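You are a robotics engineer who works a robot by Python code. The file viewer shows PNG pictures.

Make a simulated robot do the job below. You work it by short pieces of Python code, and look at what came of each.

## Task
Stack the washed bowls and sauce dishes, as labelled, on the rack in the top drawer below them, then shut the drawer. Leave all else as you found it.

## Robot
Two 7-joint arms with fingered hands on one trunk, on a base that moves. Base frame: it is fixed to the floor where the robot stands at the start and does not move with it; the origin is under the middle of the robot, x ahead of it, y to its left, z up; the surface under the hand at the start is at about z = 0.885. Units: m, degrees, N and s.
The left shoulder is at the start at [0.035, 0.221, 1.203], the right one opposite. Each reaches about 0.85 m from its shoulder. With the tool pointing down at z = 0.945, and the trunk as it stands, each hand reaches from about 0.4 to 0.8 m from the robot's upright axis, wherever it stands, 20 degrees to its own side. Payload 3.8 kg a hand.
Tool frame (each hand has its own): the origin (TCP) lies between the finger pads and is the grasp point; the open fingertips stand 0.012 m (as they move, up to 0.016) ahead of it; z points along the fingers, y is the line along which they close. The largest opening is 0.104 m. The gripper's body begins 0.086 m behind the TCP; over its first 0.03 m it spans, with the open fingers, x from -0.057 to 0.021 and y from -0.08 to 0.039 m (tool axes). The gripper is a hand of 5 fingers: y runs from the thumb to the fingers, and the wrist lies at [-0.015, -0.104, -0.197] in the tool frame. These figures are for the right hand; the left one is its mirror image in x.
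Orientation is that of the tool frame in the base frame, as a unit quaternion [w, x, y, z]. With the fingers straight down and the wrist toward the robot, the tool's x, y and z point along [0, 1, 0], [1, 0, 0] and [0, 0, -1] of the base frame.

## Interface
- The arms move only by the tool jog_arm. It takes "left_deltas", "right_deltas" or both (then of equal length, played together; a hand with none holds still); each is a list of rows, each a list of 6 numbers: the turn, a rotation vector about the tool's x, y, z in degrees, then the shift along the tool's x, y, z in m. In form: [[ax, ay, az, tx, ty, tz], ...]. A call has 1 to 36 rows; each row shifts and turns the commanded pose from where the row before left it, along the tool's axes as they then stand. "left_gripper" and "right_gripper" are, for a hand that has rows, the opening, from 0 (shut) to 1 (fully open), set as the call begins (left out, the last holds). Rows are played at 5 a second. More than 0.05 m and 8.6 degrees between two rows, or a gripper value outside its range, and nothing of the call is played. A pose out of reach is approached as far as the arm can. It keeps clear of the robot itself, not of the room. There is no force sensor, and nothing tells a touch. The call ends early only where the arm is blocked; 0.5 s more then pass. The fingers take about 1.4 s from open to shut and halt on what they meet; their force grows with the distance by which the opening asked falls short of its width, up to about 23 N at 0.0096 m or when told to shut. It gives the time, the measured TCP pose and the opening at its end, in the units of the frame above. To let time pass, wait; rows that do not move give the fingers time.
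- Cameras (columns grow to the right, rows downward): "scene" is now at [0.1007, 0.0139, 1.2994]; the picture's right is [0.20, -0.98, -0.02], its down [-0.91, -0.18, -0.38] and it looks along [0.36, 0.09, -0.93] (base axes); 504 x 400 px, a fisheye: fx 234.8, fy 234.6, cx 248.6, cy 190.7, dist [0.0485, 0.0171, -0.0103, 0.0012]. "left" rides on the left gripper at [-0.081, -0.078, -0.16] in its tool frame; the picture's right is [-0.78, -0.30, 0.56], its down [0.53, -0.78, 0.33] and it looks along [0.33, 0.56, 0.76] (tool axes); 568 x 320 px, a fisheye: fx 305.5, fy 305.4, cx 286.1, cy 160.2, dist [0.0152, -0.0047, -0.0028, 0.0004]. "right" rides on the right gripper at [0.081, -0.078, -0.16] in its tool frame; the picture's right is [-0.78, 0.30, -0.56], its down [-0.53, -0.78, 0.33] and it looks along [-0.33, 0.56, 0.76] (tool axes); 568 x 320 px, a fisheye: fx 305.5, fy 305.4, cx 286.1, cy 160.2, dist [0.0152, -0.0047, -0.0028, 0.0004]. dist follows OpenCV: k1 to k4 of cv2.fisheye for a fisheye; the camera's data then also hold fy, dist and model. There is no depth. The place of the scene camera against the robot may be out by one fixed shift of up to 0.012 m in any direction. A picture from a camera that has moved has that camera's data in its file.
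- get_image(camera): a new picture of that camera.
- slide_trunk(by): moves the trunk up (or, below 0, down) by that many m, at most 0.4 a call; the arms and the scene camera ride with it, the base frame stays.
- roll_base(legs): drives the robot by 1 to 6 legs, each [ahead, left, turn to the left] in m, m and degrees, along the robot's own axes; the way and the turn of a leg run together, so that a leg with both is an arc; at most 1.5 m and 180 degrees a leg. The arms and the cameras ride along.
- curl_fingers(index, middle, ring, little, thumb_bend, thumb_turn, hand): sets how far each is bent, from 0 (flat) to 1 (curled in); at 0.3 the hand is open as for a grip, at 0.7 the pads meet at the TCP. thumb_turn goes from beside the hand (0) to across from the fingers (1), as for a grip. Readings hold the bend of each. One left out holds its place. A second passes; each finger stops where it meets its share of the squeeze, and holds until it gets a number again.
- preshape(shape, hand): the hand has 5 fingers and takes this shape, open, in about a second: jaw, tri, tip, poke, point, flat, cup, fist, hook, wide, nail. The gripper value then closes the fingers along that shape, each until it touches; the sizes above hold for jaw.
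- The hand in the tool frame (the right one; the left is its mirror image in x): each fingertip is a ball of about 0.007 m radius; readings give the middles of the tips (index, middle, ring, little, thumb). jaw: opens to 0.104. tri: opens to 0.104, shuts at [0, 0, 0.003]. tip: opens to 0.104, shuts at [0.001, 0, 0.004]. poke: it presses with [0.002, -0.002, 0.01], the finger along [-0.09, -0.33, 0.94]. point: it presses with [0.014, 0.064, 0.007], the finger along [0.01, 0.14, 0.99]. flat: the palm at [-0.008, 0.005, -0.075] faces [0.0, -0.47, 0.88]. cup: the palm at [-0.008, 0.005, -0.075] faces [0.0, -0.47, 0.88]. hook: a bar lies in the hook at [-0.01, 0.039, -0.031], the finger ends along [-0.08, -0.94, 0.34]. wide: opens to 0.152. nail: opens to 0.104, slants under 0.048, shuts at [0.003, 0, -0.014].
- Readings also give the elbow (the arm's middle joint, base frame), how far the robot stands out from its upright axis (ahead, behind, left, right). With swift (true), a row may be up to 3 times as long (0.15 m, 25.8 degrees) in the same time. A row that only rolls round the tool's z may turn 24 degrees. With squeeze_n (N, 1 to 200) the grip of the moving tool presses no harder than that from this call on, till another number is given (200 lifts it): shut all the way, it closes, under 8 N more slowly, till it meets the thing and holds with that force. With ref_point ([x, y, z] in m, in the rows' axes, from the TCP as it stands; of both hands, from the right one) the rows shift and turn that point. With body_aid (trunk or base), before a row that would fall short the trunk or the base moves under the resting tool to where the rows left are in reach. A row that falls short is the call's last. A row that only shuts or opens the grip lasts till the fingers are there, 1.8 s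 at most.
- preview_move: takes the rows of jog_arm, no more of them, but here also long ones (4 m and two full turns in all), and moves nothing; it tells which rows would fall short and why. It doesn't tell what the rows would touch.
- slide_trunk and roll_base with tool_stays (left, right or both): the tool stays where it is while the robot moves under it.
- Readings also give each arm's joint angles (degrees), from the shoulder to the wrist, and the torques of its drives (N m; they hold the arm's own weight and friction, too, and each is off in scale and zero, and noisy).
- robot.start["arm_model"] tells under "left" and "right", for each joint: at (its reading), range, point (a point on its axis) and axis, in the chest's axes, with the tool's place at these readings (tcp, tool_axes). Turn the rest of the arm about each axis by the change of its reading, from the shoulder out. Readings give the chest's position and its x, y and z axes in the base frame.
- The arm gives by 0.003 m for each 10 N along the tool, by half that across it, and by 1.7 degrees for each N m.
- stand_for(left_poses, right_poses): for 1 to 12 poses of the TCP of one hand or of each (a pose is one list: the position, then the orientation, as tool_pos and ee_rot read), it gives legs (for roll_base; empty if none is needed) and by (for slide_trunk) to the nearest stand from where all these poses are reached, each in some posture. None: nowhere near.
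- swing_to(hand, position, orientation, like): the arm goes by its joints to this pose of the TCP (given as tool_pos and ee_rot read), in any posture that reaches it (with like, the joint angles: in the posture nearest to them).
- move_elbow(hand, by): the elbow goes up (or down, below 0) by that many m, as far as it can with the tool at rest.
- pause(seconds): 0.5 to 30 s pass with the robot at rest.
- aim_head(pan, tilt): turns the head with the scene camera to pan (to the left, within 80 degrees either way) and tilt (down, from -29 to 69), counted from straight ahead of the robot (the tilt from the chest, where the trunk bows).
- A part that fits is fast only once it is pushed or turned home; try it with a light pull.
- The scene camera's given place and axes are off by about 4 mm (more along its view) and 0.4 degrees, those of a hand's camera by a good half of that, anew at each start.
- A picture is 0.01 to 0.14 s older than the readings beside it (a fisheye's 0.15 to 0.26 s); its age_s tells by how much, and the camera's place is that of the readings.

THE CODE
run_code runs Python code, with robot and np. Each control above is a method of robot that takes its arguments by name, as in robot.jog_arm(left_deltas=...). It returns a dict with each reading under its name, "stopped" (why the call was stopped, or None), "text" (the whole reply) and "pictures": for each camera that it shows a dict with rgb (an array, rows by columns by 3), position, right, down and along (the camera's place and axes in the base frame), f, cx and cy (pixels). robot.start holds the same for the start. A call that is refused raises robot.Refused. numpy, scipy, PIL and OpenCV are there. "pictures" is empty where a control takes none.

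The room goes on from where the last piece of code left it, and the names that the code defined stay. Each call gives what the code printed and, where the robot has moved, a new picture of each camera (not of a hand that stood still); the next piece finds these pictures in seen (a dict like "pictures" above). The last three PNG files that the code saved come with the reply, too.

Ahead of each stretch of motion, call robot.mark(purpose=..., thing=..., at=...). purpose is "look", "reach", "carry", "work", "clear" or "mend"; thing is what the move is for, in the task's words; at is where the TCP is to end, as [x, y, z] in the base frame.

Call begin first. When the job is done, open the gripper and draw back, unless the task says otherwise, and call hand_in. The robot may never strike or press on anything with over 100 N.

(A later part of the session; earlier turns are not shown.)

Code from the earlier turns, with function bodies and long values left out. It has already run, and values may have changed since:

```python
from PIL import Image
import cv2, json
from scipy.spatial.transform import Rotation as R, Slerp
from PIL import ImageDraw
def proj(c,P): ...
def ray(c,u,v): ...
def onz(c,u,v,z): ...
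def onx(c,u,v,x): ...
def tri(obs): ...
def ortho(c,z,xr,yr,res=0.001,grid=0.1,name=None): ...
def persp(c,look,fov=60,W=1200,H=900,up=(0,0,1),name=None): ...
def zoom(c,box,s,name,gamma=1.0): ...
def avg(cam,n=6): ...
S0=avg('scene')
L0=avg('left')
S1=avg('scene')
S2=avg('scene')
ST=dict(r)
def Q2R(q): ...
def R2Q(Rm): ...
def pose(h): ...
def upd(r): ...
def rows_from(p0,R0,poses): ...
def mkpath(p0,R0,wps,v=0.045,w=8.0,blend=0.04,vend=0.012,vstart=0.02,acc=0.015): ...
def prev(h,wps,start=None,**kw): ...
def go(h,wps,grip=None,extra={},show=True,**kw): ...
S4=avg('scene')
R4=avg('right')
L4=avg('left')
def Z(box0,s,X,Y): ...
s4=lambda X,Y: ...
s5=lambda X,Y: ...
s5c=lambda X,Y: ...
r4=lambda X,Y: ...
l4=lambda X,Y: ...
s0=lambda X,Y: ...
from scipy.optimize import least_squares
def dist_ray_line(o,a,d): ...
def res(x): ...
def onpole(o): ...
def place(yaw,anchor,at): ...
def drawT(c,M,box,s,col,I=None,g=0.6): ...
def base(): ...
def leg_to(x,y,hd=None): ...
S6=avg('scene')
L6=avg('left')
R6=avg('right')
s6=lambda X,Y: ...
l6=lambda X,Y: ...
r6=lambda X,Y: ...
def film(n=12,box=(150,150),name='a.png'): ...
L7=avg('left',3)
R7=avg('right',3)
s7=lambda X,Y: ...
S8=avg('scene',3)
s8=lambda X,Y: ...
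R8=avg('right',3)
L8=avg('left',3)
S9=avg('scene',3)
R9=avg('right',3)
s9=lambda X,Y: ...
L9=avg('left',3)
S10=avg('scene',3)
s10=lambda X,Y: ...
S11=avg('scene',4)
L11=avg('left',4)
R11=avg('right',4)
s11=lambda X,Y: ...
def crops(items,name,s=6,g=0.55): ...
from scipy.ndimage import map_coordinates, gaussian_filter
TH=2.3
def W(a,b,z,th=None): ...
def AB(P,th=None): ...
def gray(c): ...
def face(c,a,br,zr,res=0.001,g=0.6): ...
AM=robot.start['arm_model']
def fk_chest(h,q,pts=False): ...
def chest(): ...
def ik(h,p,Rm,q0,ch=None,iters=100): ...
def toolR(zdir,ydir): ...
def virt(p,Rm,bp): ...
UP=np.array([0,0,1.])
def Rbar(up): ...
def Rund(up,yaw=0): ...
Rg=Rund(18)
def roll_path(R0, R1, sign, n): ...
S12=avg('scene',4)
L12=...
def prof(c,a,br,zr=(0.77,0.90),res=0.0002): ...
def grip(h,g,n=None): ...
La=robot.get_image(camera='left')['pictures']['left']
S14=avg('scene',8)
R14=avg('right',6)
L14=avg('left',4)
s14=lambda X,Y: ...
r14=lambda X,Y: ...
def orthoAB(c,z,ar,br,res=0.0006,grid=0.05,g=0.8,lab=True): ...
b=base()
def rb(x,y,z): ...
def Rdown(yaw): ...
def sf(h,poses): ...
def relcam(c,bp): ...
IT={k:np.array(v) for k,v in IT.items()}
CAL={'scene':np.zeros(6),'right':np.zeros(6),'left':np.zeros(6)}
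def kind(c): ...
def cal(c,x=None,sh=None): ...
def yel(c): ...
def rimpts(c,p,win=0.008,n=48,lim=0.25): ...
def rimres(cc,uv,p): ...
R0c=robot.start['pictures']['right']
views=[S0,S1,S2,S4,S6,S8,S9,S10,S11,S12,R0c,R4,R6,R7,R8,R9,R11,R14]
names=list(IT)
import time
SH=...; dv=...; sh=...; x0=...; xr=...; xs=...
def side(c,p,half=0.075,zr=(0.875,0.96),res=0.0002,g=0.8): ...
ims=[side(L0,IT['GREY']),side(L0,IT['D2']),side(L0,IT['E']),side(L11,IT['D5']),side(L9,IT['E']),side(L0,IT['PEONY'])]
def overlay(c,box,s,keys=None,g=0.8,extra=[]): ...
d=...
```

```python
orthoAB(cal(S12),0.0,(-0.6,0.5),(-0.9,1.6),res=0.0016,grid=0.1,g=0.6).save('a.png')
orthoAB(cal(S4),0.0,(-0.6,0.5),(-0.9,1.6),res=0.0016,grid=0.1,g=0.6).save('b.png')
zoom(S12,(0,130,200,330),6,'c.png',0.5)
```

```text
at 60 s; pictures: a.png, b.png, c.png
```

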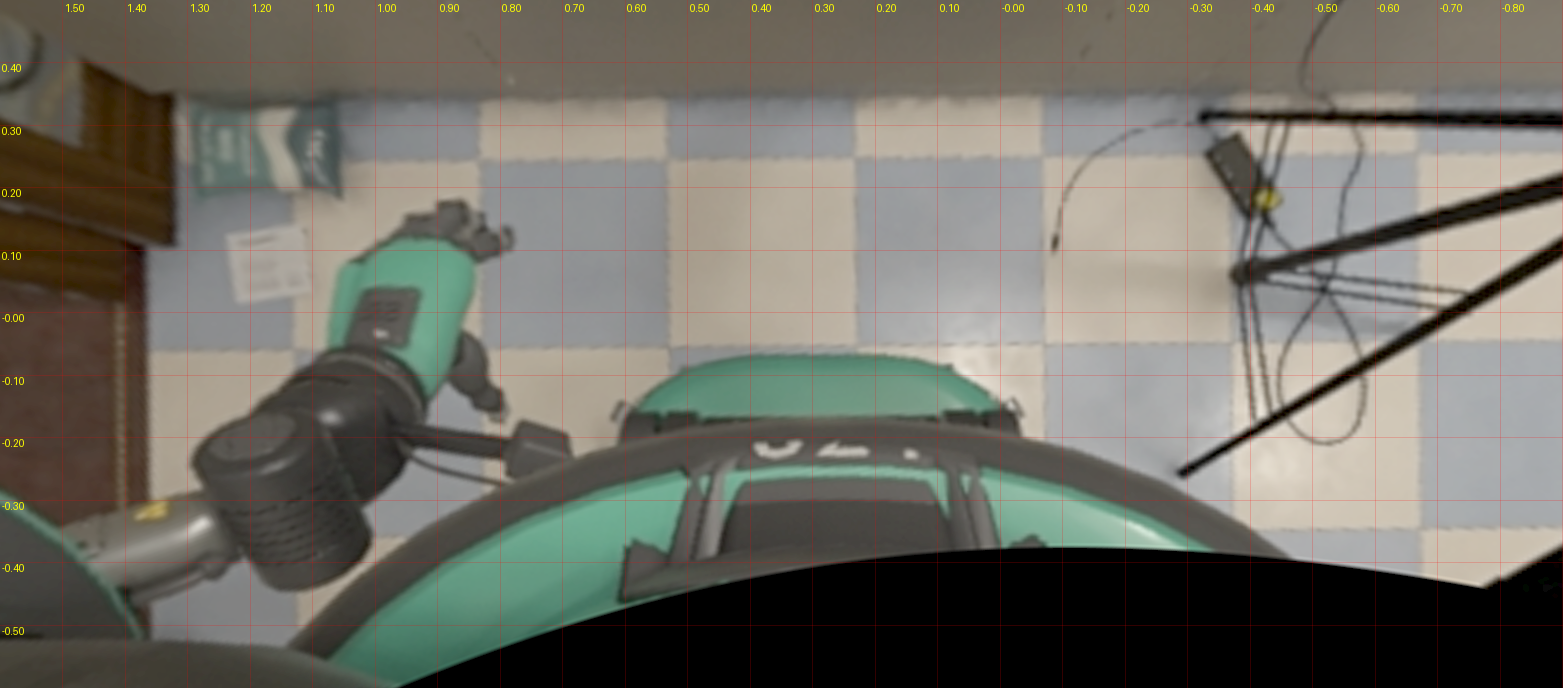

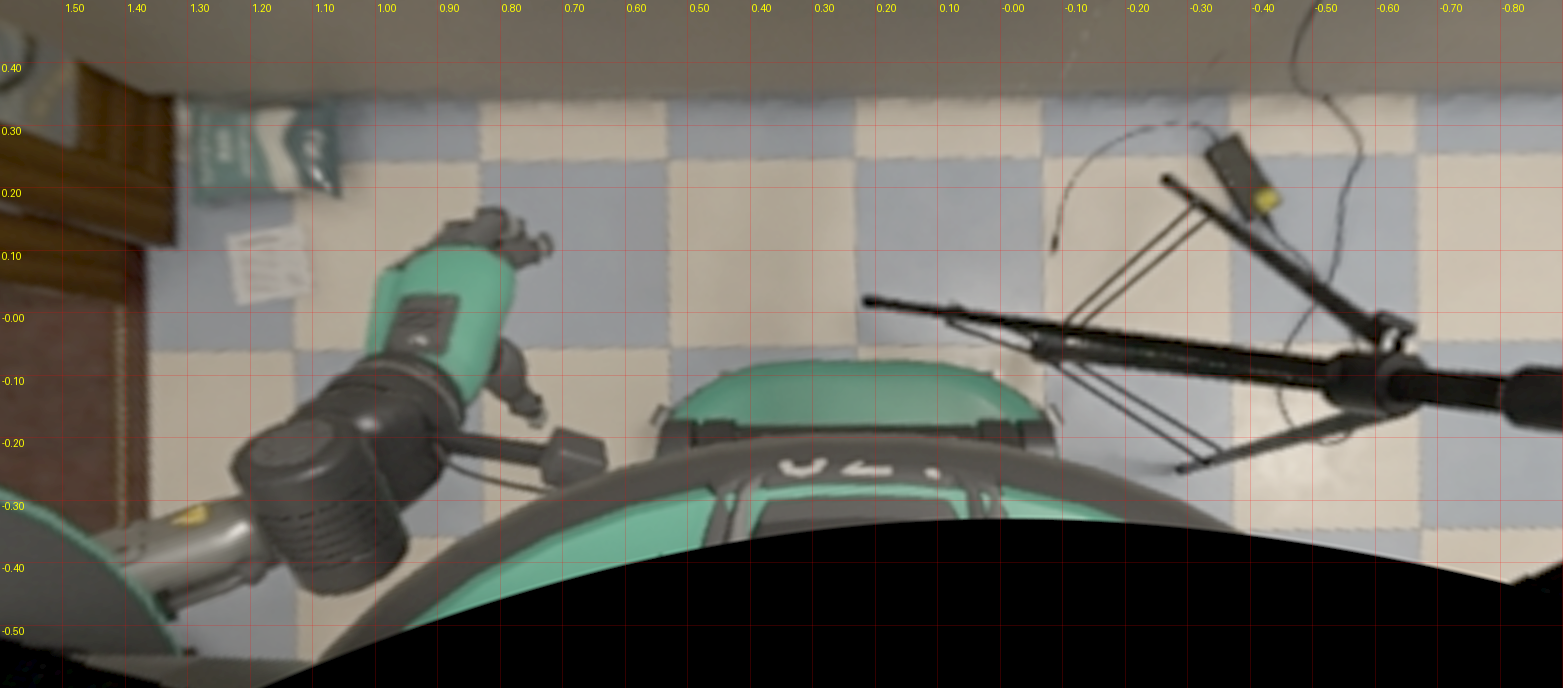

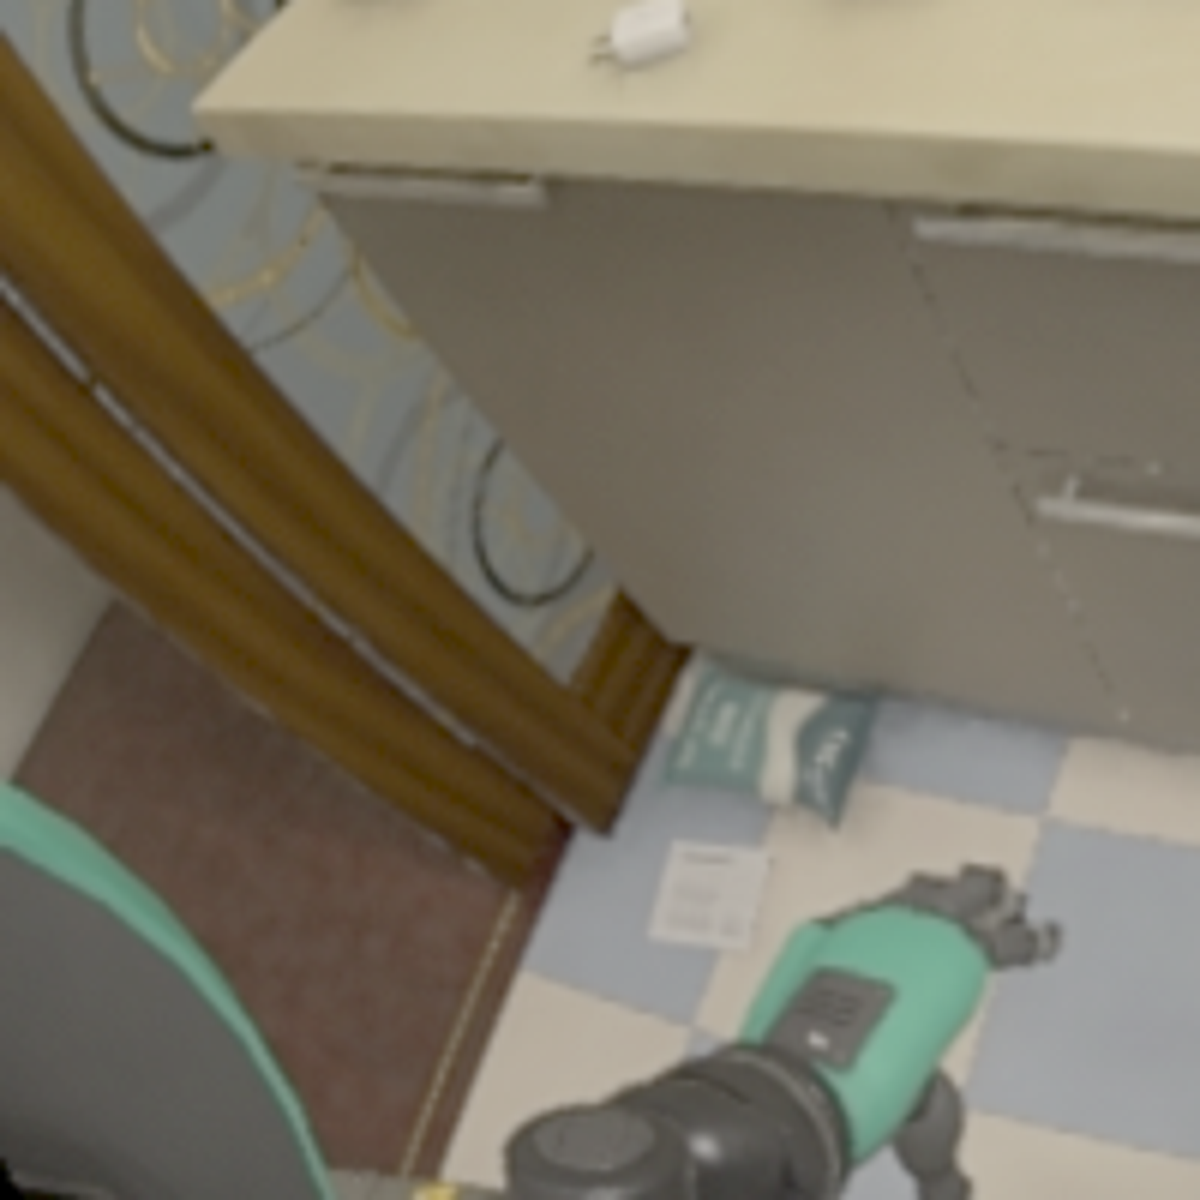

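```python
S14c,R14c=cal(S14),cal(R14)
def T2(a_,b_):
    P,e=tri([(S14c,)+s14(*a_)[1:],(R14c,)+r14(*b_)[1:]]); return AB(P).round(4),e
for n,a_,b_ in [('ring3',(826,505),(176,742)),('ring4',(1020,524),(390,888)),('ring5',(1208,541),(618,1024)),('matFR',(1298,342),(868,833)),('lab br',(1286,436),(793,932))]: print(n,*T2(a_,b_))
print('panel top corners',[AB(onz(S14c,*s14(X,Y)[1:],0.832)).round(4) for X,Y in ((58,408),(45,440),(830,546),(828,581),(1617,593),(1620,625))])
print('panel inner edge from R',[AB(onz(R14c,*r14(X,Y)[1:],0.832)).round(4) for X,Y in ((0,997),(200,1145),(400,1277))])
print('handle',[AB(onz(S14c,*s14(X,Y)[1:],0.803)).round(4) for X,Y in ((95,518),(830,657),(1550,697))])
for z in (0.72,0.75,0.78,0.81):
    print(z,'right rail',AB(onz(S14c,*s14(1412,380)[1:],z)).round(3),AB(onz(R14c,*r14(940,990)[1:],z)).round(3),'left',AB(onz(S14c,*s14(300,275)[1:],z)).round(3))
Image.fromarray(np.vstack([np.array(orthoAB(c,0.60,(0.0,0.35),(-0.1,0.8))) for c in (S14c,R14c)])).save('a.png')
def drawarm(c,h,q,ch,box,s,g=0.6):
    cc=cal(c); I=zoom(c,box,s,'tmp0.jpg',g); D=ImageDraw.Draw(I); cp,cR=ch
    for P,r_ in spheres(h,q,ch):
        uv=(proj(cc,P)-np.array(box[:2])+0.5)*s-0.5; rr=r_/np.linalg.norm(P-cc['position'])*cc['f']*s*1.03
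        D.ellipse([uv[0]-rr,uv[1]-rr,uv[0]+rr,uv[1]+rr],outline=(255,0,0))
    return I
def spheres(h,q,ch):
    cp,cR=ch; t_,R_,P_,A_=fk_chest(h,q,True); t_=cp+cR@t_; R_=cR@R_; P_=cp+P_@cR.T; A_=A_@cR.T
    m=np.array([1 if h=='right' else -1,1,1]); T=lambda v:t_+R_@(np.array(v)*m)
    out=[(T([0.081,-0.078,-0.16])-0.008*(R_@(np.array([-0.33,0.56,0.76])*m)),0.022)]
    out+=[(T([-0.015,-0.104+0.6*s,-0.197+0.8*s]),0.034) for s in (0.03,0.06,0.09)]
    out+=[(P_[5]+A_[5]*s,0.034) for s in (-0.035,0,0.035)]
    out+=[(P_[5]+(P_[4]-P_[5])*s,0.028) for s in (0.25,0.45,0.65,0.85,1.05)]
    out+=[(P_[3],0.07)]
    return out
I1=drawarm(S14,'left',ST['left_joint angles'],chest(),(40,250,220,390),6)
I2=drawarm(S14,'right',ST['right_joint angles'],chest(),(360,40,504,200),6)
I1.save('b.png'); I2.save('c.png')
```

```text
ring3 [0.1443 0.3304 0.5938] [array([0.1, 0.2]), array([-0.1, -0.5])]
ring4 [0.145  0.2001 0.5967] [array([0.1, 0.2]), array([-0.1, -0.4])]
ring5 [0.1453 0.0707 0.596 ] [array([0.1, 0.2]), array([-0. , -0.3])]
matFR [0.2858 0.0077 0.6398] [array([0.1, 0.2]), array([-0.1, -0.3])]
lab br [0.2307 0.0105 0.6009] [array([-0.2,  0. ]), array([0.3, 0.2])]
panel top corners [array([0.0125, 0.7233, 0.832 ]), array([-0.0071,  0.7212,  0.832 ]), array([0.0124, 0.3141, 0.832 ]), array([-0.0043,  0.3128,  0.832 ]), array([ 0.0171, -0.0685,  0.832 ]), array([ 4.00e-04, -6.66e-02,  8.32e-01])]
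panel inner edge from R [array([0.019 , 0.2675, 0.832 ]), array([0.0179, 0.1946, 0.832 ]), array([0.014 , 0.1271, 0.832 ])]
handle [array([-0.0318,  0.6914,  0.803 ]), array([-0.0291,  0.3082,  0.803 ]), array([-0.0258, -0.0391,  0.803 ])]
0.72 right rail [ 0.208 -0.034  0.72 ] [ 0.207 -0.032  0.72 ] left [0.192 0.691 0.72 ]
0.75 right rail [ 0.187 -0.017  0.75 ] [ 0.199 -0.021  0.75 ] left [0.173 0.671 0.75 ]
0.78 right rail [ 0.167 -0.001  0.78 ] [ 0.19 -0.01  0.78] left [0.153 0.651 0.78 ]
0.81 right rail [0.146 0.016 0.81 ] [0.181 0.001 0.81 ] left [0.133 0.631 0.81 ]
at 60 s; pictures: a.png, b.png, c.png
```

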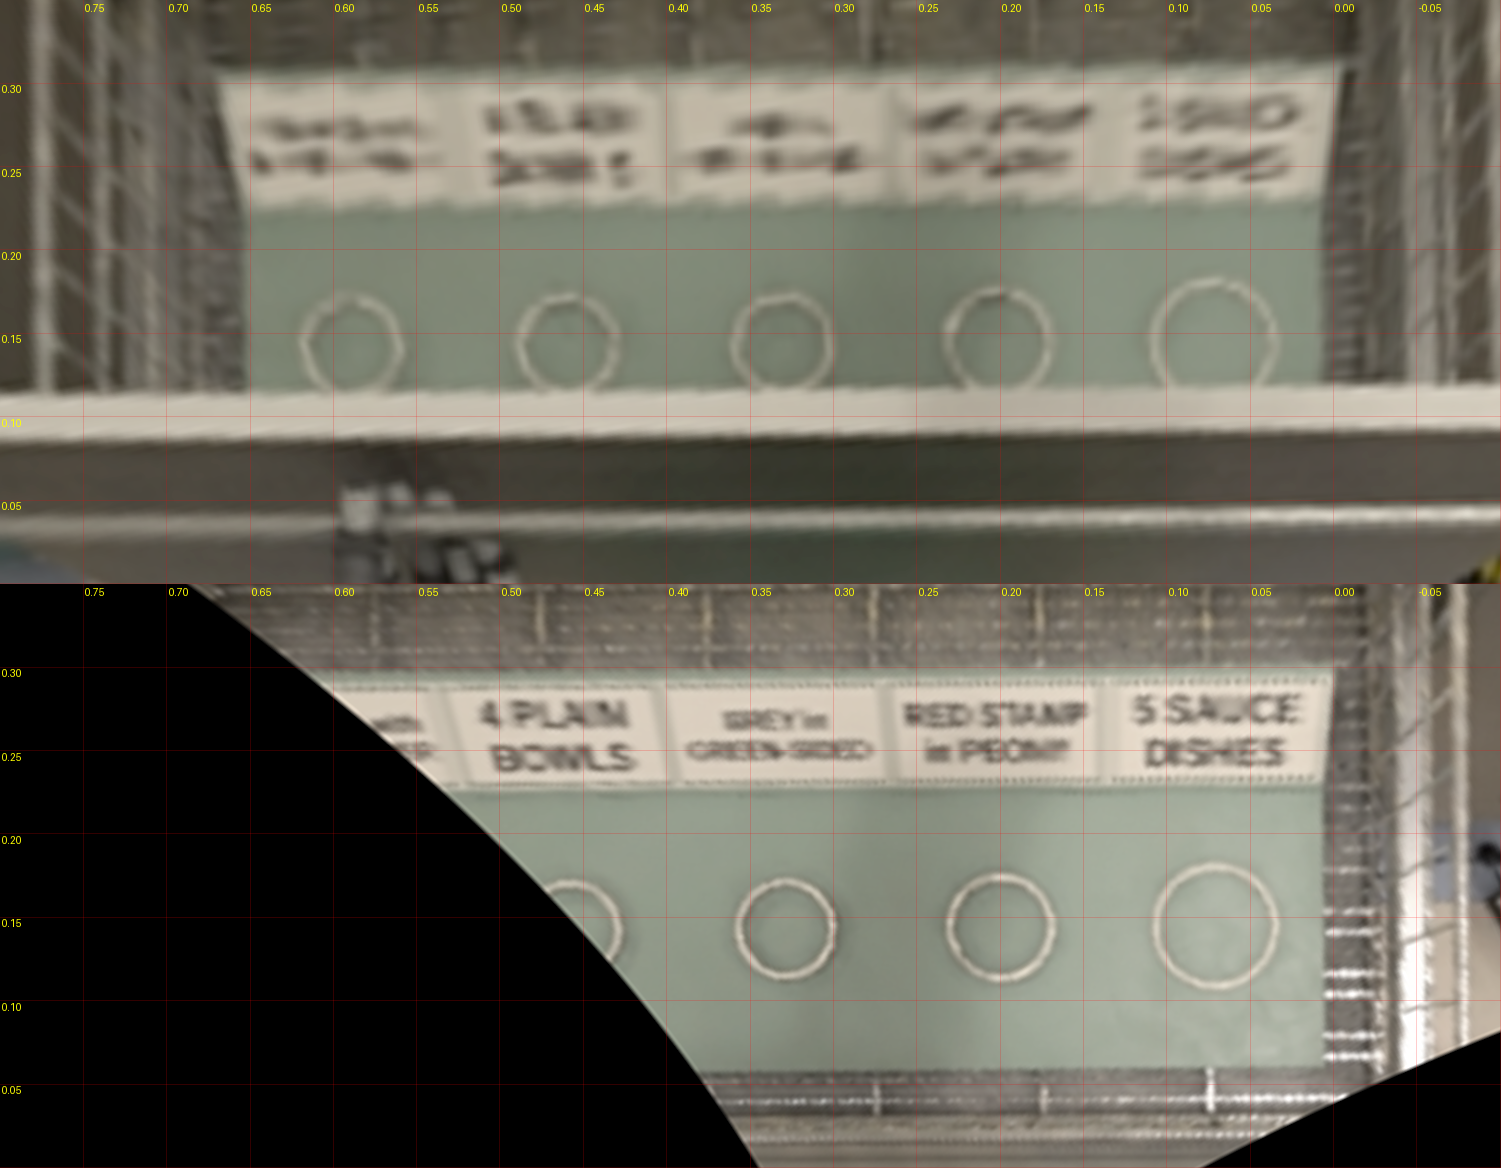

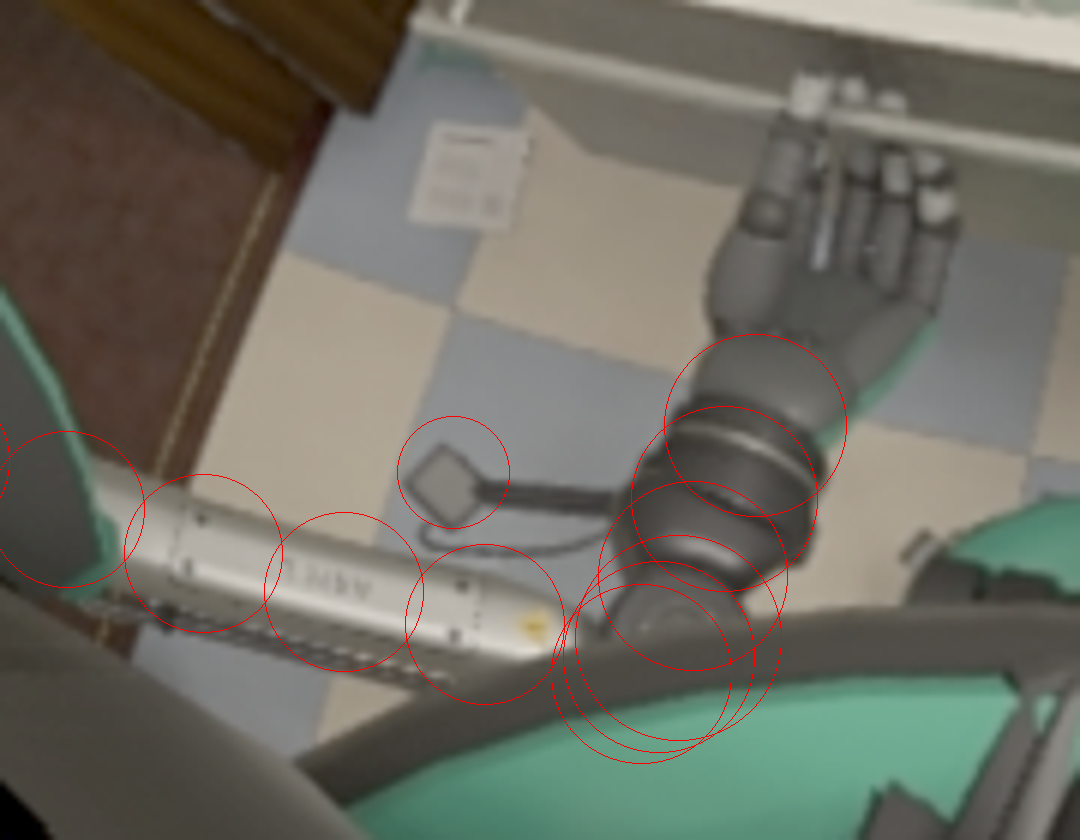

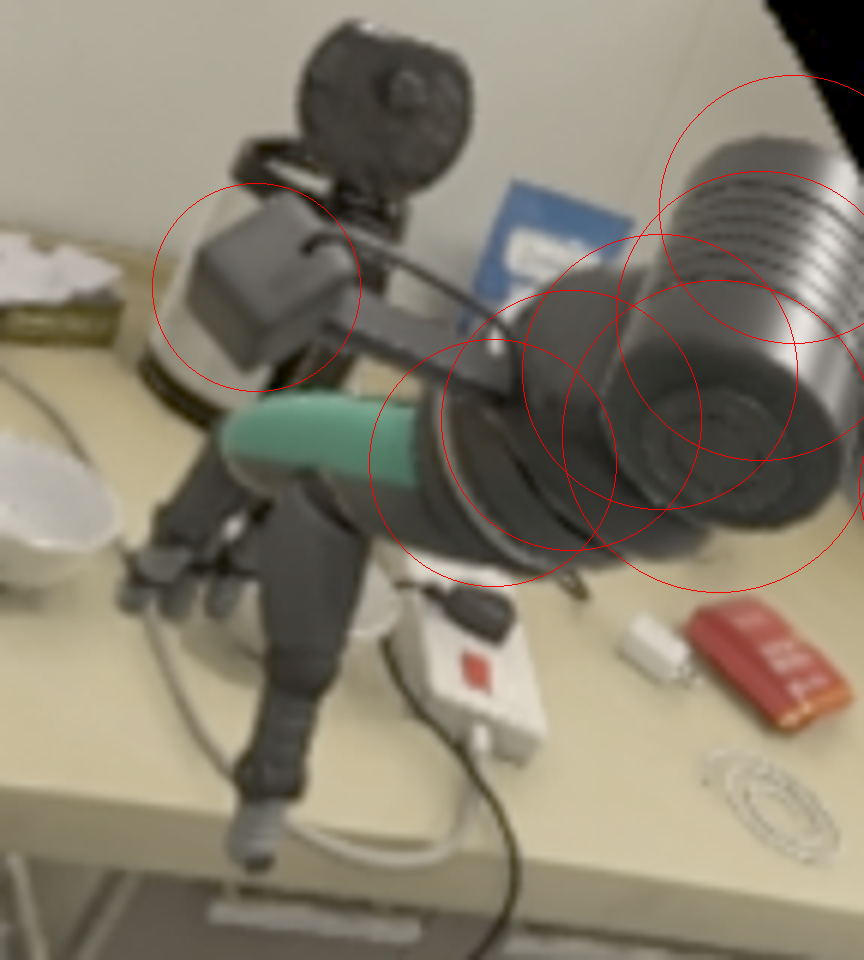

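```python
TAU=12
def Rgr(yaw,tau=None,tx=0):   # yaw in the counter frame
    return Rdown(yaw+TH)*R.from_rotvec([0,np.radians(TAU if tau is None else tau),0])*R.from_rotvec([np.radians(tx),0,0])
def stand(psi,bs,hf=-0.002,gap=0.025):
    c_,s_=np.cos(np.radians(psi)),np.sin(np.radians(psi))
    ac=hf-gap-(0.142*c_+0.135*s_); bc=bs-(0.035*s_-0.221*c_); P=W(ac,bc,0)
    return (float(P[0]),float(P[1]),psi+TH),np.array([ac+0.035*c_+0.221*s_,bs])
RB=[0.59,0.46,0.33,0.20,0.07]; RA=0.1745
def tryseq(bp,seq,h='right'):
    out=[]
    for nm,wps in seq:
        t=prev(h,[virt(p,Rm,bp) for p,Rm in wps]).split('\n')[0]
        out.append(nm+': '+t[:230])
    return out
def pickyaw(k,sh): 
    return np.degrees(np.arctan2(IT[k][1]-sh[1],IT[k][0]-sh[0]))-28
for psi,bs,items in ((70,0.22,dict(B=0,C=0,A=1,D1=4,D2=4,D3=4,D4=4,D5=4,PEONY=3,STAMP=3,E=1)),(88,0.58,dict(F=1,G=0,H=1,GREEN=2,GREY=2))):
    bp,sh=stand(psi,bs); print(bp,sh)
    seq=[]
    for k,ri in items.items():
        y=pickyaw(k,sh); y=y if np.linalg.norm(IT[k][:2]-sh)>0.62 else np.clip(y+25,-20,58)
        p=IT[k]; zt=0.612 if ri==4 else 0.645
        seq.append((k+' yaw %.0f'%y,[(W(0.3,bs+0.15,1.03),Rgr(40)),(W(p[0],p[1],1.0),Rgr(y)),(W(p[0],p[1],p[2]-0.003),Rgr(y)),(W(p[0],p[1],1.02),Rgr(y)),(W(RA,RB[ri],0.98),Rgr(58)),(W(RA,RB[ri],zt),Rgr(58))]))
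    print('\n'.join(tryseq(bp,seq)))
```

```text
(-0.21280479922451057, 0.2543618870739805, 72.3) [0.01721741 0.22      ]
B yaw -20: right hand would fall short: row 1, 2, 3, 4, 5, 6 (row 1: joint 4 at its end (1 is at the shoulder); short by 0.131 m and 15.0 degrees; another posture of the arm reaches the last pose; with body_aid the robot looks for a place fr
C yaw -3: right hand would fall short: row 1, 2 (row 1: joint 4 at its end (1 is at the shoulder); short by 0.131 m and 15.0 degrees; another posture of the arm reaches the last pose; with body_aid the robot looks for a place from which the
A yaw -20: right hand would fall short: row 1, 2, 3, 4, 5, 6 (row 1: joint 4 at its end (1 is at the shoulder); short by 0.131 m and 15.0 degrees; another posture of the arm reaches the last pose; with body_aid the robot looks for a place fr
D1 yaw -7: right hand would fall short: row 1, 2, 3, 4, 5, 6 (row 1: joint 4 at its end (1 is at the shoulder); short by 0.131 m and 15.0 degrees; another posture of the arm reaches the last pose; with body_aid the robot looks for a place fr
D2 yaw 6: right hand would fall short: row 1, 5, 6 (row 1: joint 4 at its end (1 is at the shoulder); short by 0.131 m and 15.0 degrees; another posture of the arm reaches the last pose; with body_aid the robot looks for a place from which 
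D3 yaw -29: right hand would fall short: row 1, 5, 6 (row 1: joint 4 at its end (1 is at the shoulder); short by 0.131 m and 15.0 degrees; another posture of the arm reaches the last pose; with body_aid the robot looks for a place from which 
D4 yaw -41: right hand would fall short: row 1, 2, 5, 6 (row 1: joint 4 at its end (1 is at the shoulder); short by 0.131 m and 15.0 degrees; another posture of the arm reaches the last pose; with body_aid the robot looks for a place from whi
D5 yaw 24: right hand would fall short: row 1, 5, 6 (row 1: joint 4 at its end (1 is at the shoulder); short by 0.131 m and 15.0 degrees; another posture of the arm reaches the last pose; with body_aid the robot looks for a place from which 
PEONY yaw 1: right hand would fall short: row 1, 5, 6 (row 1: joint 4 at its end (1 is at the shoulder); short by 0.131 m and 15.0 degrees; another posture of the arm reaches the last pose; with body_aid the robot looks for a place from which 
STAMP yaw -19: right hand would fall short: row 1, 5, 6 (row 1: joint 4 at its end (1 is at the shoulder); short by 0.131 m and 15.0 degrees; another posture of the arm reaches the last pose; with body_aid the robot looks for a place from which 
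E yaw 36: right hand would fall short: row 1, 5, 6 (row 1: joint 4 at its end (1 is at the shoulder); short by 0.131 m and 15.0 degrees; another posture of the arm reaches the last pose; with body_aid the robot looks for a place from which 
(-0.18892126670156462, 0.5455918922392353, 90.3) [0.05521336 0.58      ]
F yaw -31: right hand would fall short: row 1, 2, 5, 6 (row 1: joint 4 at its end (1 is at the shoulder); short by 0.248 m and 34.0 degrees; another posture of the arm reaches the last pose; with body_aid the robot looks for a place from whi
G yaw -16: right hand would fall short: row 1, 2, 5, 6 (row 1: joint 4 at its end (1 is at the shoulder); short by 0.248 m and 34.0 degrees; another posture of the arm reaches the last pose; with body_aid the robot looks for a place from whi
H yaw 40: right hand would fall short: row 1, 2, 5, 6 (row 1: joint 4 at its end (1 is at the shoulder); short by 0.248 m and 34.0 degrees; another posture of the arm reaches the last pose; with body_aid the robot looks for a place from whi
GREEN yaw 6: right hand would fall short: row 1, 2, 5, 6 (row 1: joint 4 at its end (1 is at the shoulder); short by 0.248 m and 34.0 degrees; another posture of the arm reaches the last pose; with body_aid the robot looks for a place from whi
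GREY yaw -20: right hand would fall short: row 1, 2, 3, 4, 5, 6 (row 1: joint 4 at its end (1 is at the shoulder); short by 0.248 m and 34.0 degrees; another posture of the arm reaches the last pose; with body_aid the robot looks for a place fr
at 60 s; pictures: scene
```

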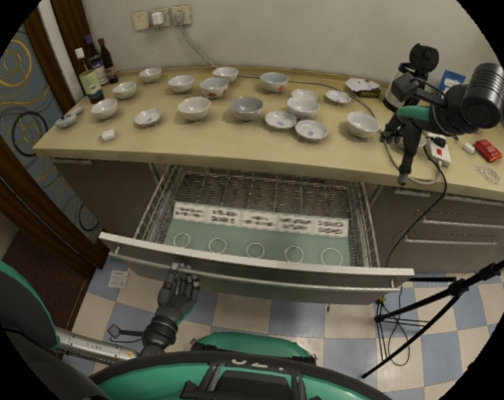

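```python
def Rg2(h,yaw,tau=None,tx=0):
    s=1 if h=='right' else -1
    return Rdown(yaw+TH)*R.from_rotvec([0,s*np.radians(TAU if tau is None else tau),0])*R.from_rotvec([np.radians(tx),0,0])
def stand(h,psi,bs,hf=-0.002,gap=0.025):
    s=1 if h=='right' else -1
    c_,s_=np.cos(np.radians(psi)),np.sin(np.radians(psi))
    ac=hf-gap-(0.142*c_+0.135*abs(s_)); bc=bs-(0.035*s_-s*0.221*c_); P=W(ac,bc,0)
    return (float(P[0]),float(P[1]),psi+TH),np.array([ac+0.035*c_+s*0.221*s_,bs])
def pickyaw(h,k,sh): 
    return np.degrees(np.arctan2(IT[k][1]-sh[1],IT[k][0]-sh[0]))-(28 if h=='right' else -28)
for psi,bs in ((0,0.22),(12,0.22)):
    bp,sh=stand('right',psi,bs); print(bp,sh); seq=[]
    for k,ri,y in (('B',0,0),('C',0,10),('A',1,-25),('D1',4,-10),('D2',4,0)):
        p=IT[k]; zt=0.612 if ri==4 else 0.645; G=lambda y:Rg2('right',y)
        seq.append((k,[(W(p[0],p[1],1.0),G(y)),(W(p[0],p[1],p[2]-0.003),G(y)),(W(p[0],p[1],1.01),G(y)),(W(RA,RB[ri],0.97),G(58)),(W(RA,RB[ri],zt),G(58))]))
    print('\n'.join(tryseq(bp,seq)))
```

```text
(-0.1865619732812002, 0.4338624553074681, 2.3) [-0.134  0.22 ]
B: every row is in reach
C: every row is in reach
A: every row is in reach
D1: every row is in reach
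D2: every row is in reach
(-0.21102105179436792, 0.4207640270688074, 14.3) [-0.11378139  0.22      ]
B: every row is in reach
C: every row is in reach
A: every row is in reach
D1: every row is in reach
D2: every row is in reach
at 60 s; pictures: scene
```

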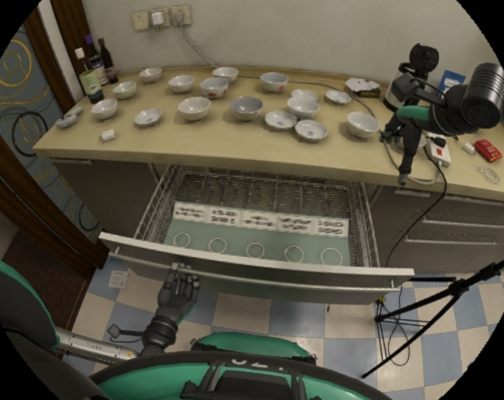

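```python
robot.mark(purpose="work",thing="set the top drawer's opening",at=[float(x) for x in W(0.014,0.5,0.798)])
go('left',[(W(0.014,0.498,0.798),Rg)],v=0.012,vstart=0.008,vend=0.005,acc=0.004)
robot.mark(purpose="clear",thing="handle of the top drawer",at=[float(x) for x in W(0.10,0.71,1.04)])
grip('left',0.42)
Rp=Rg2('left',-10)
Rs,tw=roll_path(Rg,Rp,-1,5); print(tw)
pts=[W(-0.045,0.59,0.93),W(-0.02,0.63,0.98),W(0.02,0.66,1.01),W(0.06,0.69,1.03),W(0.10,0.71,1.04)]
wps=[(W(-0.055,0.51,0.795),Rg,0.025),(W(-0.06,0.56,0.87),Rg)]+list(zip(pts,Rs))
t=prev('left',wps); print(t)
q=ST['left_joint angles']
for w_ in wps:
    q,e,P_=ik('left',w_[0],w_[1],q); print(q.round(),round(e,4),np.array([AB(s_[0])[2]-s_[1] for s_ in spheres('left',q,chest())]).round(2)[:7],AB(spheres('left',q,chest())[0][0]).round(2))
```

```text
left rows 5 at [-0.0097  0.4994  0.801 ] err [-0.0037  0.0012  0.003 ] rot err 0.6 open 0.003 q [11.9, 58.7, -84.2, 117.4, -63.8, -72.2, -63.5] t 61.5
left opening 0.0497 tips [[-0.0073, 0.0414, 0.0031], [0.0111, 0.0281, 0.0037], [0.0275, 0.0296, 0.0004], [0.0417, 0.0315, -0.0122], [0.0004, -0.0298, 0.0035]] t 63.4
-184.03957652577895
left hand would fall short: row 3, 4, 5, 6, 7 (row 3: joint 4 at its end (1 is at the shoulder); short by 0.034 m and 18.0 degrees; another posture of the arm reaches the last pose; with body_aid the robot looks for a place from which the rows are in reach)
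left fingertips at the last pose, as now bent (base frame): [[0.111, 0.7, 1.041], [0.101, 0.718, 1.037], [0.104, 0.735, 1.037], [0.109, 0.751, 1.046], [0.041, 0.716, 1.039]]
[  6.  61. -89. 118. -73. -78. -59.] 0.0001 [0.8  0.79 0.78 0.77 0.83 0.8  0.77] [-0.24  0.59  0.82]
[  5.  80. -89. 135. -73. -78. -56.] 0.0 [0.88 0.86 0.85 0.84 0.9  0.87 0.85] [-0.24  0.64  0.9 ]
[-13.  97. -66. 144. -72. -71. -12.] 0.032 [0.87 0.92 0.91 0.9  0.96 0.93 0.91] [-0.23  0.66  0.9 ]
[-14. 140. -57. 144. -82. -61.  74.] 0.0629 [0.94 1.02 1.   0.99 1.03 1.03 1.03] [-0.2   0.71  0.96]
[ 17. 147. -49. 144. -94. -16. 144.] 0.0194 [1.06 1.12 1.1  1.08 1.13 1.14 1.15] [-0.16  0.65  1.08]
[ 45. 124. -53. 130. -63.  25. 143.] 0.0 [1.14 1.16 1.14 1.12 1.19 1.18 1.17] [-0.09  0.64  1.16]
[ 33. 113. -37. 111. -54.  41. 169.] 0.0 [1.2  1.17 1.15 1.13 1.21 1.2  1.18] [0.01 0.68 1.22]
at 63 s; pictures: scene, left
```

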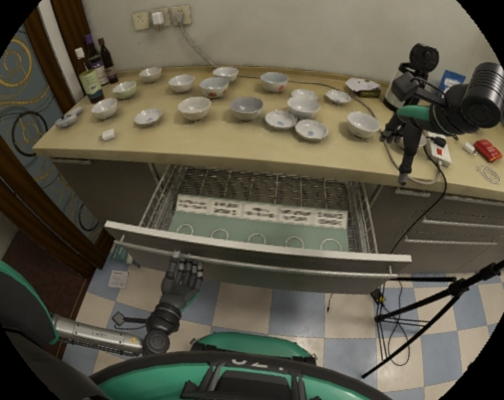

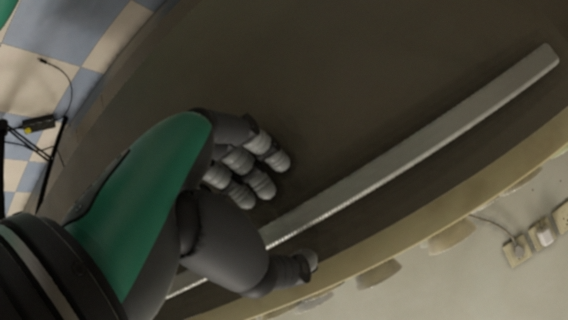

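```python
S15=avg('scene',6); R15=avg('right',6)
DA=0.031   # how far the drawer went back in; refined below
def handpts(h,p,Rm,op=0.075):
    m=np.array([1 if h=='right' else -1,1,1]); out=[]
    for x,z in ((0.006,0.003),(-0.011,0.004),(-0.028,0),(-0.043,-0.019)):
        out+=[([x,op,z],0.008),([x*1.1,op+0.002,z-0.022],0.009),([x*1.1,(op+0.03)/2+0.005,z-0.045],0.010),([x*1.1,0.03,-0.07],0.013)]
    out+=[([0,-op,0.002],0.009),([0.002,-op+0.002,-0.025],0.011),([0.004,(-op-0.04)/2,-0.055],0.016),([0.005,-0.04,-0.085],0.02)]
    out+=[([-0.04,0.0,-0.095],0.02),([0.0,0.0,-0.095],0.024),([-0.035,-0.03,-0.11],0.023)]
    return [(p+Rm.apply(np.array(v)*m),r_) for v,r_ in out]
def boxes():
    return {'counter':([0.277,-2,0.838],[0.92,1.3,0.885]),'cab':([0.32,-2,0],[0.92,1.3,0.84]),
            'panel':([-0.004+DA,-0.068,0.56],[0.016+DA,0.724,0.832]),'handle':([-0.033+DA,-0.04,0.79],[-0.024+DA,0.695,0.807]),
            'frontrail':([0.016+DA,-0.04,0.58],[0.035+DA,0.70,0.725]),
            'railR':([0.0,-0.045,0.58],[0.5,-0.028,0.725]),'railL':([0.0,0.685,0.58],[0.5,0.70,0.725]),
            'label':([0.255+DA,0,0.58],[0.29+DA,0.66,0.64]),'pole':([-0.03,-0.385,0],[0.05,-0.345,1.38]),
            'kettle':([0.58,-0.30,0.885],[0.82,-0.11,1.2]),'strip':([0.36,-0.35,0.885],[0.6,-0.205,0.965]),'bottles':([0.56,1.13,0.885],[0.9,1.3,1.2])}
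def clearance(sp,skip=(),items=None):
    P=AB(np.array([s[0] for s in sp])); r_=np.array([s[1] for s in sp]); out={}
    for k,(lo,hi) in boxes().items():
        if k in skip: continue
        d=np.linalg.norm(np.maximum(0,np.maximum(np.array(lo)-P,P-np.array(hi))),axis=1)-r_; out[k]=(d.min(),int(d.argmin()))
    for k,p in (items or {}).items():
        if k in skip: continue
        d=np.hypot(np.maximum(0,np.linalg.norm(P[:,:2]-p[:2],axis=1)-p[3]),np.maximum(0,P[:,2]-p[2]-0.002))-r_; out[k]=(d.min(),int(d.argmin()))
    return out
def check(h,wps,skip=(),items=None,held=None,op=0.075,ch=None,q0=None,start=None,n=4,**kw):
    p0,R0=pose(h) if start is None else start
    q=ST[h+'_joint angles'] if q0 is None else q0; ch=chest() if ch is None else ch; worst={}; emax=0
    for i,(p,Rm) in enumerate(mkpath(p0,R0,wps,**kw)):
        q,e,P_=ik(h,p,Rm,q,ch); emax=max(emax,e)
        sp=spheres(h,q,ch)+handpts(h,p,Rm,op)
        if held is not None:
            c_=p+Rm.apply(held[0]); t=np.linspace(0,2*np.pi,12,endpoint=False)
            sp+=[(c_+[held[1]*np.cos(x),held[1]*np.sin(x),0],0.002) for x in t]+[(c_+[0.03*np.cos(x),0.03*np.sin(x),-held[2]+0.003],0.003) for x in t]
        for k,(d,j) in clearance(sp,skip,items).items():
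            if k not in worst or d<worst[k][0]: worst[k]=(round(float(d),3),j,i)
    return sorted(worst.items(),key=lambda x:x[1][0])[:n],round(emax,4),q.round()
pts=[W(0.02,0.53,0.93),W(0.07,0.56,0.96),W(0.11,0.60,0.99),W(0.14,0.64,1.02),W(0.15,0.68,1.04)]
wps=[(W(-0.045,0.50,0.795),Rg,0.025),(W(-0.04,0.51,0.885),Rg)]+list(zip(pts,Rs))
print(prev('left',wps)); print(check('left',wps,op=0.032,skip=('handle',)));print(check('left',wps[1:],op=0.032,start=wps[0][:2]))
Image.fromarray(np.vstack([np.array(orthoAB(cal(c),0.598,(0.05,0.35),(-0.1,0.8))) for c in (S15,R15)])).save('a.png')
```

```text
left hand would fall short: row 3, 4, 5, 6, 7 (row 3: joint 4 at its end (1 is at the shoulder); short by 0.042 m and 20.0 degrees; another posture of the arm reaches the last pose; with body_aid the robot looks for a place from which the rows are in reach)
left fingertips at the last pose, as now bent (base frame): [[0.162, 0.672, 1.042], [0.153, 0.69, 1.037], [0.155, 0.707, 1.038], [0.16, 0.723, 1.047], [0.093, 0.688, 1.04]]
([('panel', (0.016, 17, 0)), ('frontrail', (0.052, 17, 0)), ('counter', (0.164, 17, 22)), ('railL', (0.173, 14, 0))], np.float64(0.0412), array([ 27.,  94., -21., 106., 103., -53.,   5.]))
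([('handle', (0.02, 17, 1)), ('panel', (0.043, 13, 4)), ('frontrail', (0.09, 17, 0)), ('counter', (0.164, 17, 20))], np.float64(0.0412), array([ 27.,  94., -21., 106., 103., -53.,   5.]))
at 63 s; pictures: scene, a.png
```

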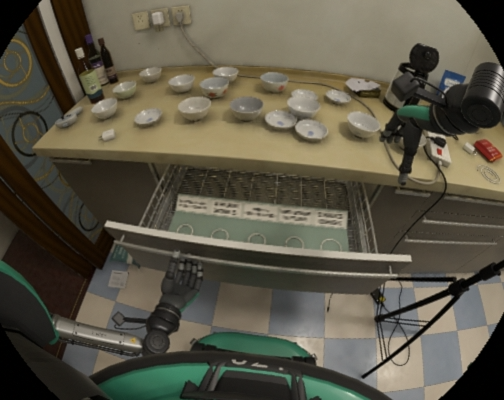

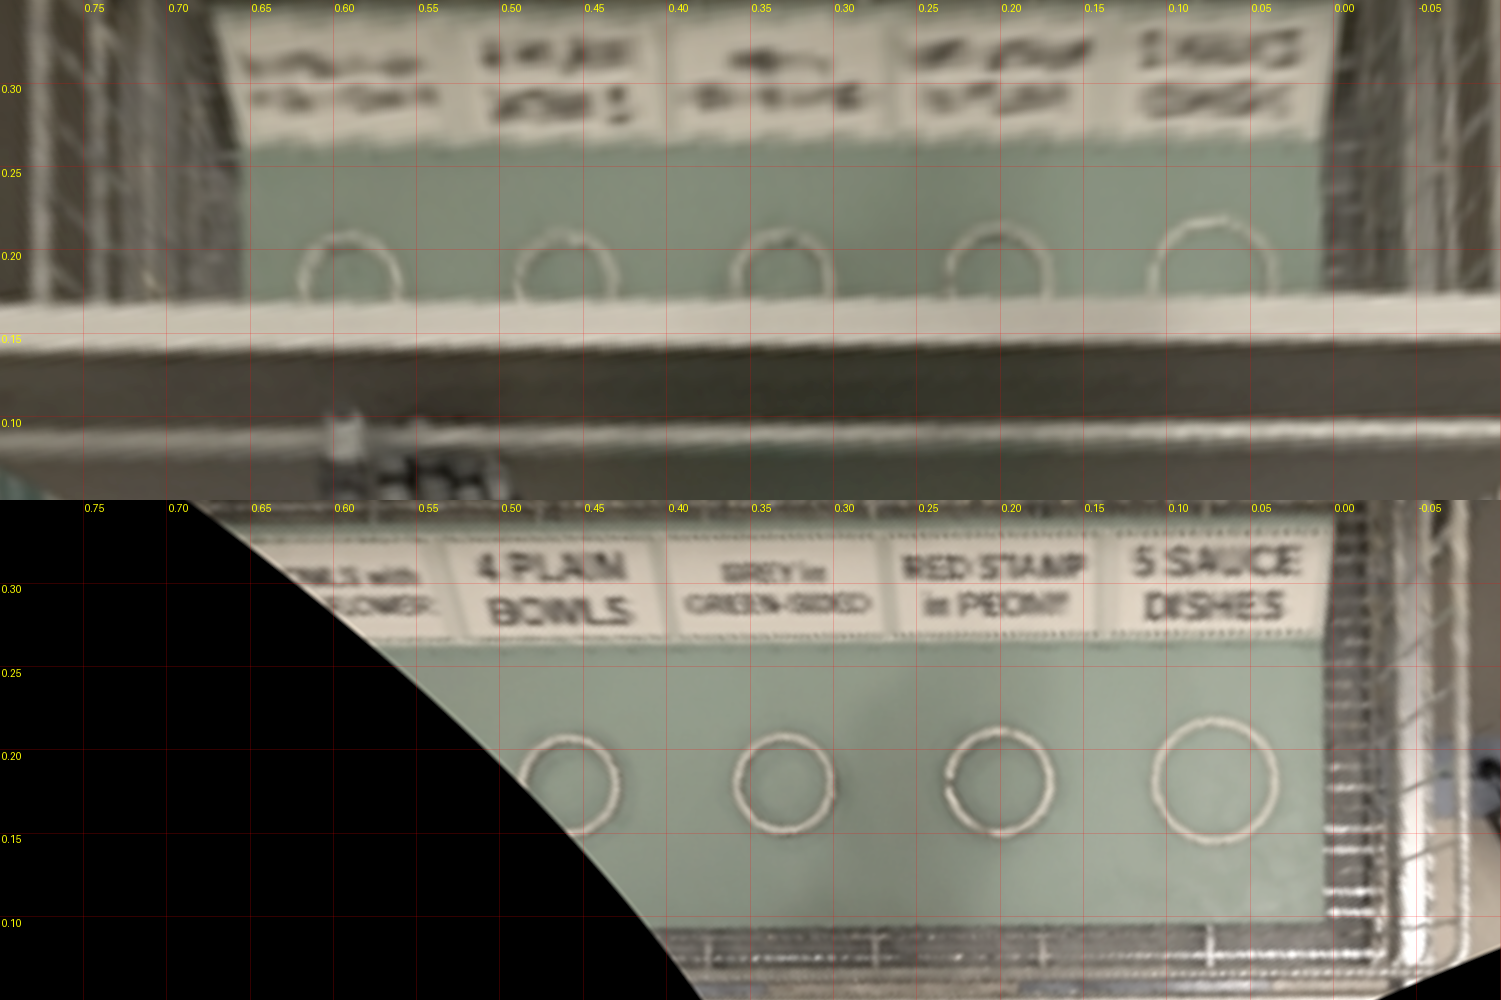

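```python
DA=0.036; RA=0.1805
def best_ik(h,p,Rm,ch=None,n=25,seed=0):
    rs=np.random.RandomState(seed); rg=np.array(AM[h]['range']); out=[]
    for i in range(n):
        q,e,P_=ik(h,p,Rm,rg[:,0]+(rg[:,1]-rg[:,0])*(0.15+0.7*rs.rand(7)),ch)
        if e<1e-3: out.append((q.round(),P_[3].round(2)))
    return out
pP=W(0.16,0.66,1.04)
for q,e in best_ik('left',pP,Rp): print(q,e)
print(ST['left_joint angles'])
q,e,P_=ik('left',W(-0.04,0.5,0.88),Rg,ST['left_joint angles']); print(q.round(),e)
```

```text
[  34.   25.   23.  106. -137.  111.  171.] [-0.17  0.64  0.99]
[ -3. 121.  -8. 106. -45.  31. 172.] [-0.27  0.75  1.34]
[ 76. -21.  67. 106. 145. 115. 111.] [-0.03  0.43  1.12]
[  73.   89.  -64.  106.  -83.   57. -170.] [-0.29  0.79  1.2 ]
[  29.   37.   17.  106.   56. -102.   -1.] [-0.2   0.69  1.01]
[  79.  -22.   70.  106.  -39. -113.  -71.] [-0.03  0.43  1.14]
[ -12.  147.  -19.  106. -158.  -26.  -59.] [-0.22  0.67  1.42]
[  36.   20.   25.  106.   38. -114.  -13.] [-0.15  0.62  0.99]
[  19.   70.    3.  106.  -98.   74. -170.] [-0.27  0.78  1.11]
[  37.   19.   26.  106.   36. -115.  -14.] [-0.15  0.61  0.99]
[ -1. 111.  -3. 106. 119. -38.   2.] [-0.28  0.77  1.3 ]
[  37.   18.   26.  106.   35. -115.  -15.] [-0.14  0.61  0.99]
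[  78.  -22.   69.  106.  -38. -114.  -71.] [-0.03  0.43  1.13]
[ 22.  59.   8. 106.  73. -84.   7.] [-0.25  0.75  1.07]
[122. -21. 113. 106. 106.  83.  89.] [-0.05  0.43  1.32]
[ 27.  42.  15. 106.  60. -98.   2.] [-0.21  0.71  1.02]
[ 25.  46.  13. 106.  64. -94.   3.] [-0.22  0.72  1.03]
[-41.  92.  50. 106.  98. -55.  10.] [-0.29  0.79  1.21]
[  48.   88.  -38.  106.  -84.   57. -170.] [-0.29  0.79  1.2 ]
[155.   7. 147. 106.  70.  45.  90.] [-0.15  0.56  1.44]
[-12.  94.  19. 106. 100. -53.   9.] [-0.29  0.79  1.22]
[ 24.  52.  11. 106.  68. -90.   5.] [-0.23  0.74  1.04]
[  37.   18.   26.  106.   36. -115.  -14.] [-0.15  0.61  0.99]
[11.8, 58.5, -84.4, 116.9, -63.9, -71.8, -62.9]
[  8.  70. -87. 136. -68. -79. -69.] 4.096356659438598e-06
at 63 s; pictures: none, as the robot has not moved
```

```python
def fkw(h,q,ch=None):
    cp,cR=chest() if ch is None else ch; t_,R_=fk_chest(h,q); return cp+cR@t_,R.from_matrix(cR@R_)
qa,_,_=ik('left',W(-0.03,0.5,0.875),Rg,ST['left_joint angles'])
qb,e,P_=ik('left',W(0.16,0.60,1.04),Rp,[80,75,-70,106,85,-68,10]); print(qb.round(),e,P_[3].round(2))
wj=[]
for t in np.linspace(0,1,7)[1:]:
    q=qa+(qb-qa)*t; p_,R_=fkw('left',q); wj.append((p_,R_)); print(AB(p_).round(3),R_.apply([0,0,1]).round(2),R_.apply([0,1,0]).round(2))
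wps=[(W(-0.04,0.50,0.795),Rg,0.025),(W(-0.035,0.50,0.875),Rg)]+wj
print(prev('left',wps)); print(check('left',wps[1:],op=0.032,start=wps[0][:2]))
```

```text
[ 78.  85. -68. 113.  89. -57.  22.] 0.00010605810629951762 [-0.27  0.79  1.2 ]
[0.027 0.573 0.836] [0.92 0.36 0.13] [ 0.19 -0.15 -0.97]
[0.066 0.64  0.822] [ 0.73  0.68 -0.08] [ 0.22 -0.35 -0.91]
[0.09  0.679 0.831] [ 0.41  0.84 -0.36] [ 0.41 -0.52 -0.75]
[0.11  0.681 0.863] [ 0.1   0.73 -0.68] [ 0.68 -0.55 -0.49]
[0.135 0.648 0.929] [-0.06  0.34 -0.94] [ 0.9 -0.4 -0.2]
[0.16 0.6  1.04] [-0.03 -0.21 -0.98] [ 0.99 -0.13 -0.  ]
every row is in reach
left fingertips at the last pose, as now bent (base frame): [[0.175, 0.592, 1.042], [0.166, 0.611, 1.037], [0.168, 0.627, 1.038], [0.173, 0.644, 1.046], [0.106, 0.608, 1.04]]
([('panel', (-0.013, 24, 8)), ('handle', (-0.013, 20, 7)), ('frontrail', (0.058, 14, 8)), ('railL', (0.072, 13, 11))], np.float64(0.0001), array([ 37.,  79., -23., 113.,  84., -64.,  22.]))
at 63 s; pictures: scene
```

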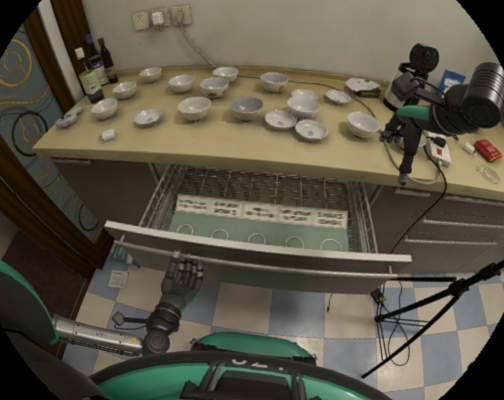

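```python
pts=[W(0.06,0.55,0.895),W(0.12,0.60,0.905),W(0.15,0.64,0.92),W(0.17,0.655,0.95),W(0.175,0.645,0.99),W(0.17,0.63,1.04)]
wps=[(W(-0.04,0.50,0.795),Rg,0.025),(W(-0.03,0.50,0.875),Rg)]+[(p_,w_[1]) for p_,w_ in zip(pts,wj)]
t=prev('left',wps); print(t); ck=check('left',wps[1:],op=0.032,start=wps[0][:2]); print(ck)
if t.startswith('every') and ck[0][0][1][0]>0.008:
    robot.mark(purpose="clear",thing="handle of the top drawer",at=[float(x) for x in pts[-1]])
    go('left',wps,w=8.4,blend=0.025)
    print(ST['left_elbow'],ST['stands out'])
```

```text
every row is in reach
left fingertips at the last pose, as now bent (base frame): [[0.184, 0.623, 1.042], [0.175, 0.641, 1.037], [0.177, 0.658, 1.038], [0.182, 0.674, 1.047], [0.115, 0.639, 1.04]]
([('panel', (0.013, 15, 5)), ('handle', (0.017, 17, 1)), ('counter', (0.082, 21, 15)), ('frontrail', (0.088, 17, 0))], np.float64(0.0001), array([ 27.,  52.,   5., 108.,  67., -88.,  10.]))
left rows 28 at [0.1466 0.6358 1.0442] err [ 0.002  -0.0005  0.0042] rot err 0.6 open 0.044 q [27.2, 50.9, 5.4, 108.5, 66.0, -88.7, 9.9] t 69.5
[-0.2189, 0.7324, 1.045] [0.562, 0.388, 0.522, 0.558]
at 70 s; pictures: scene, left
```

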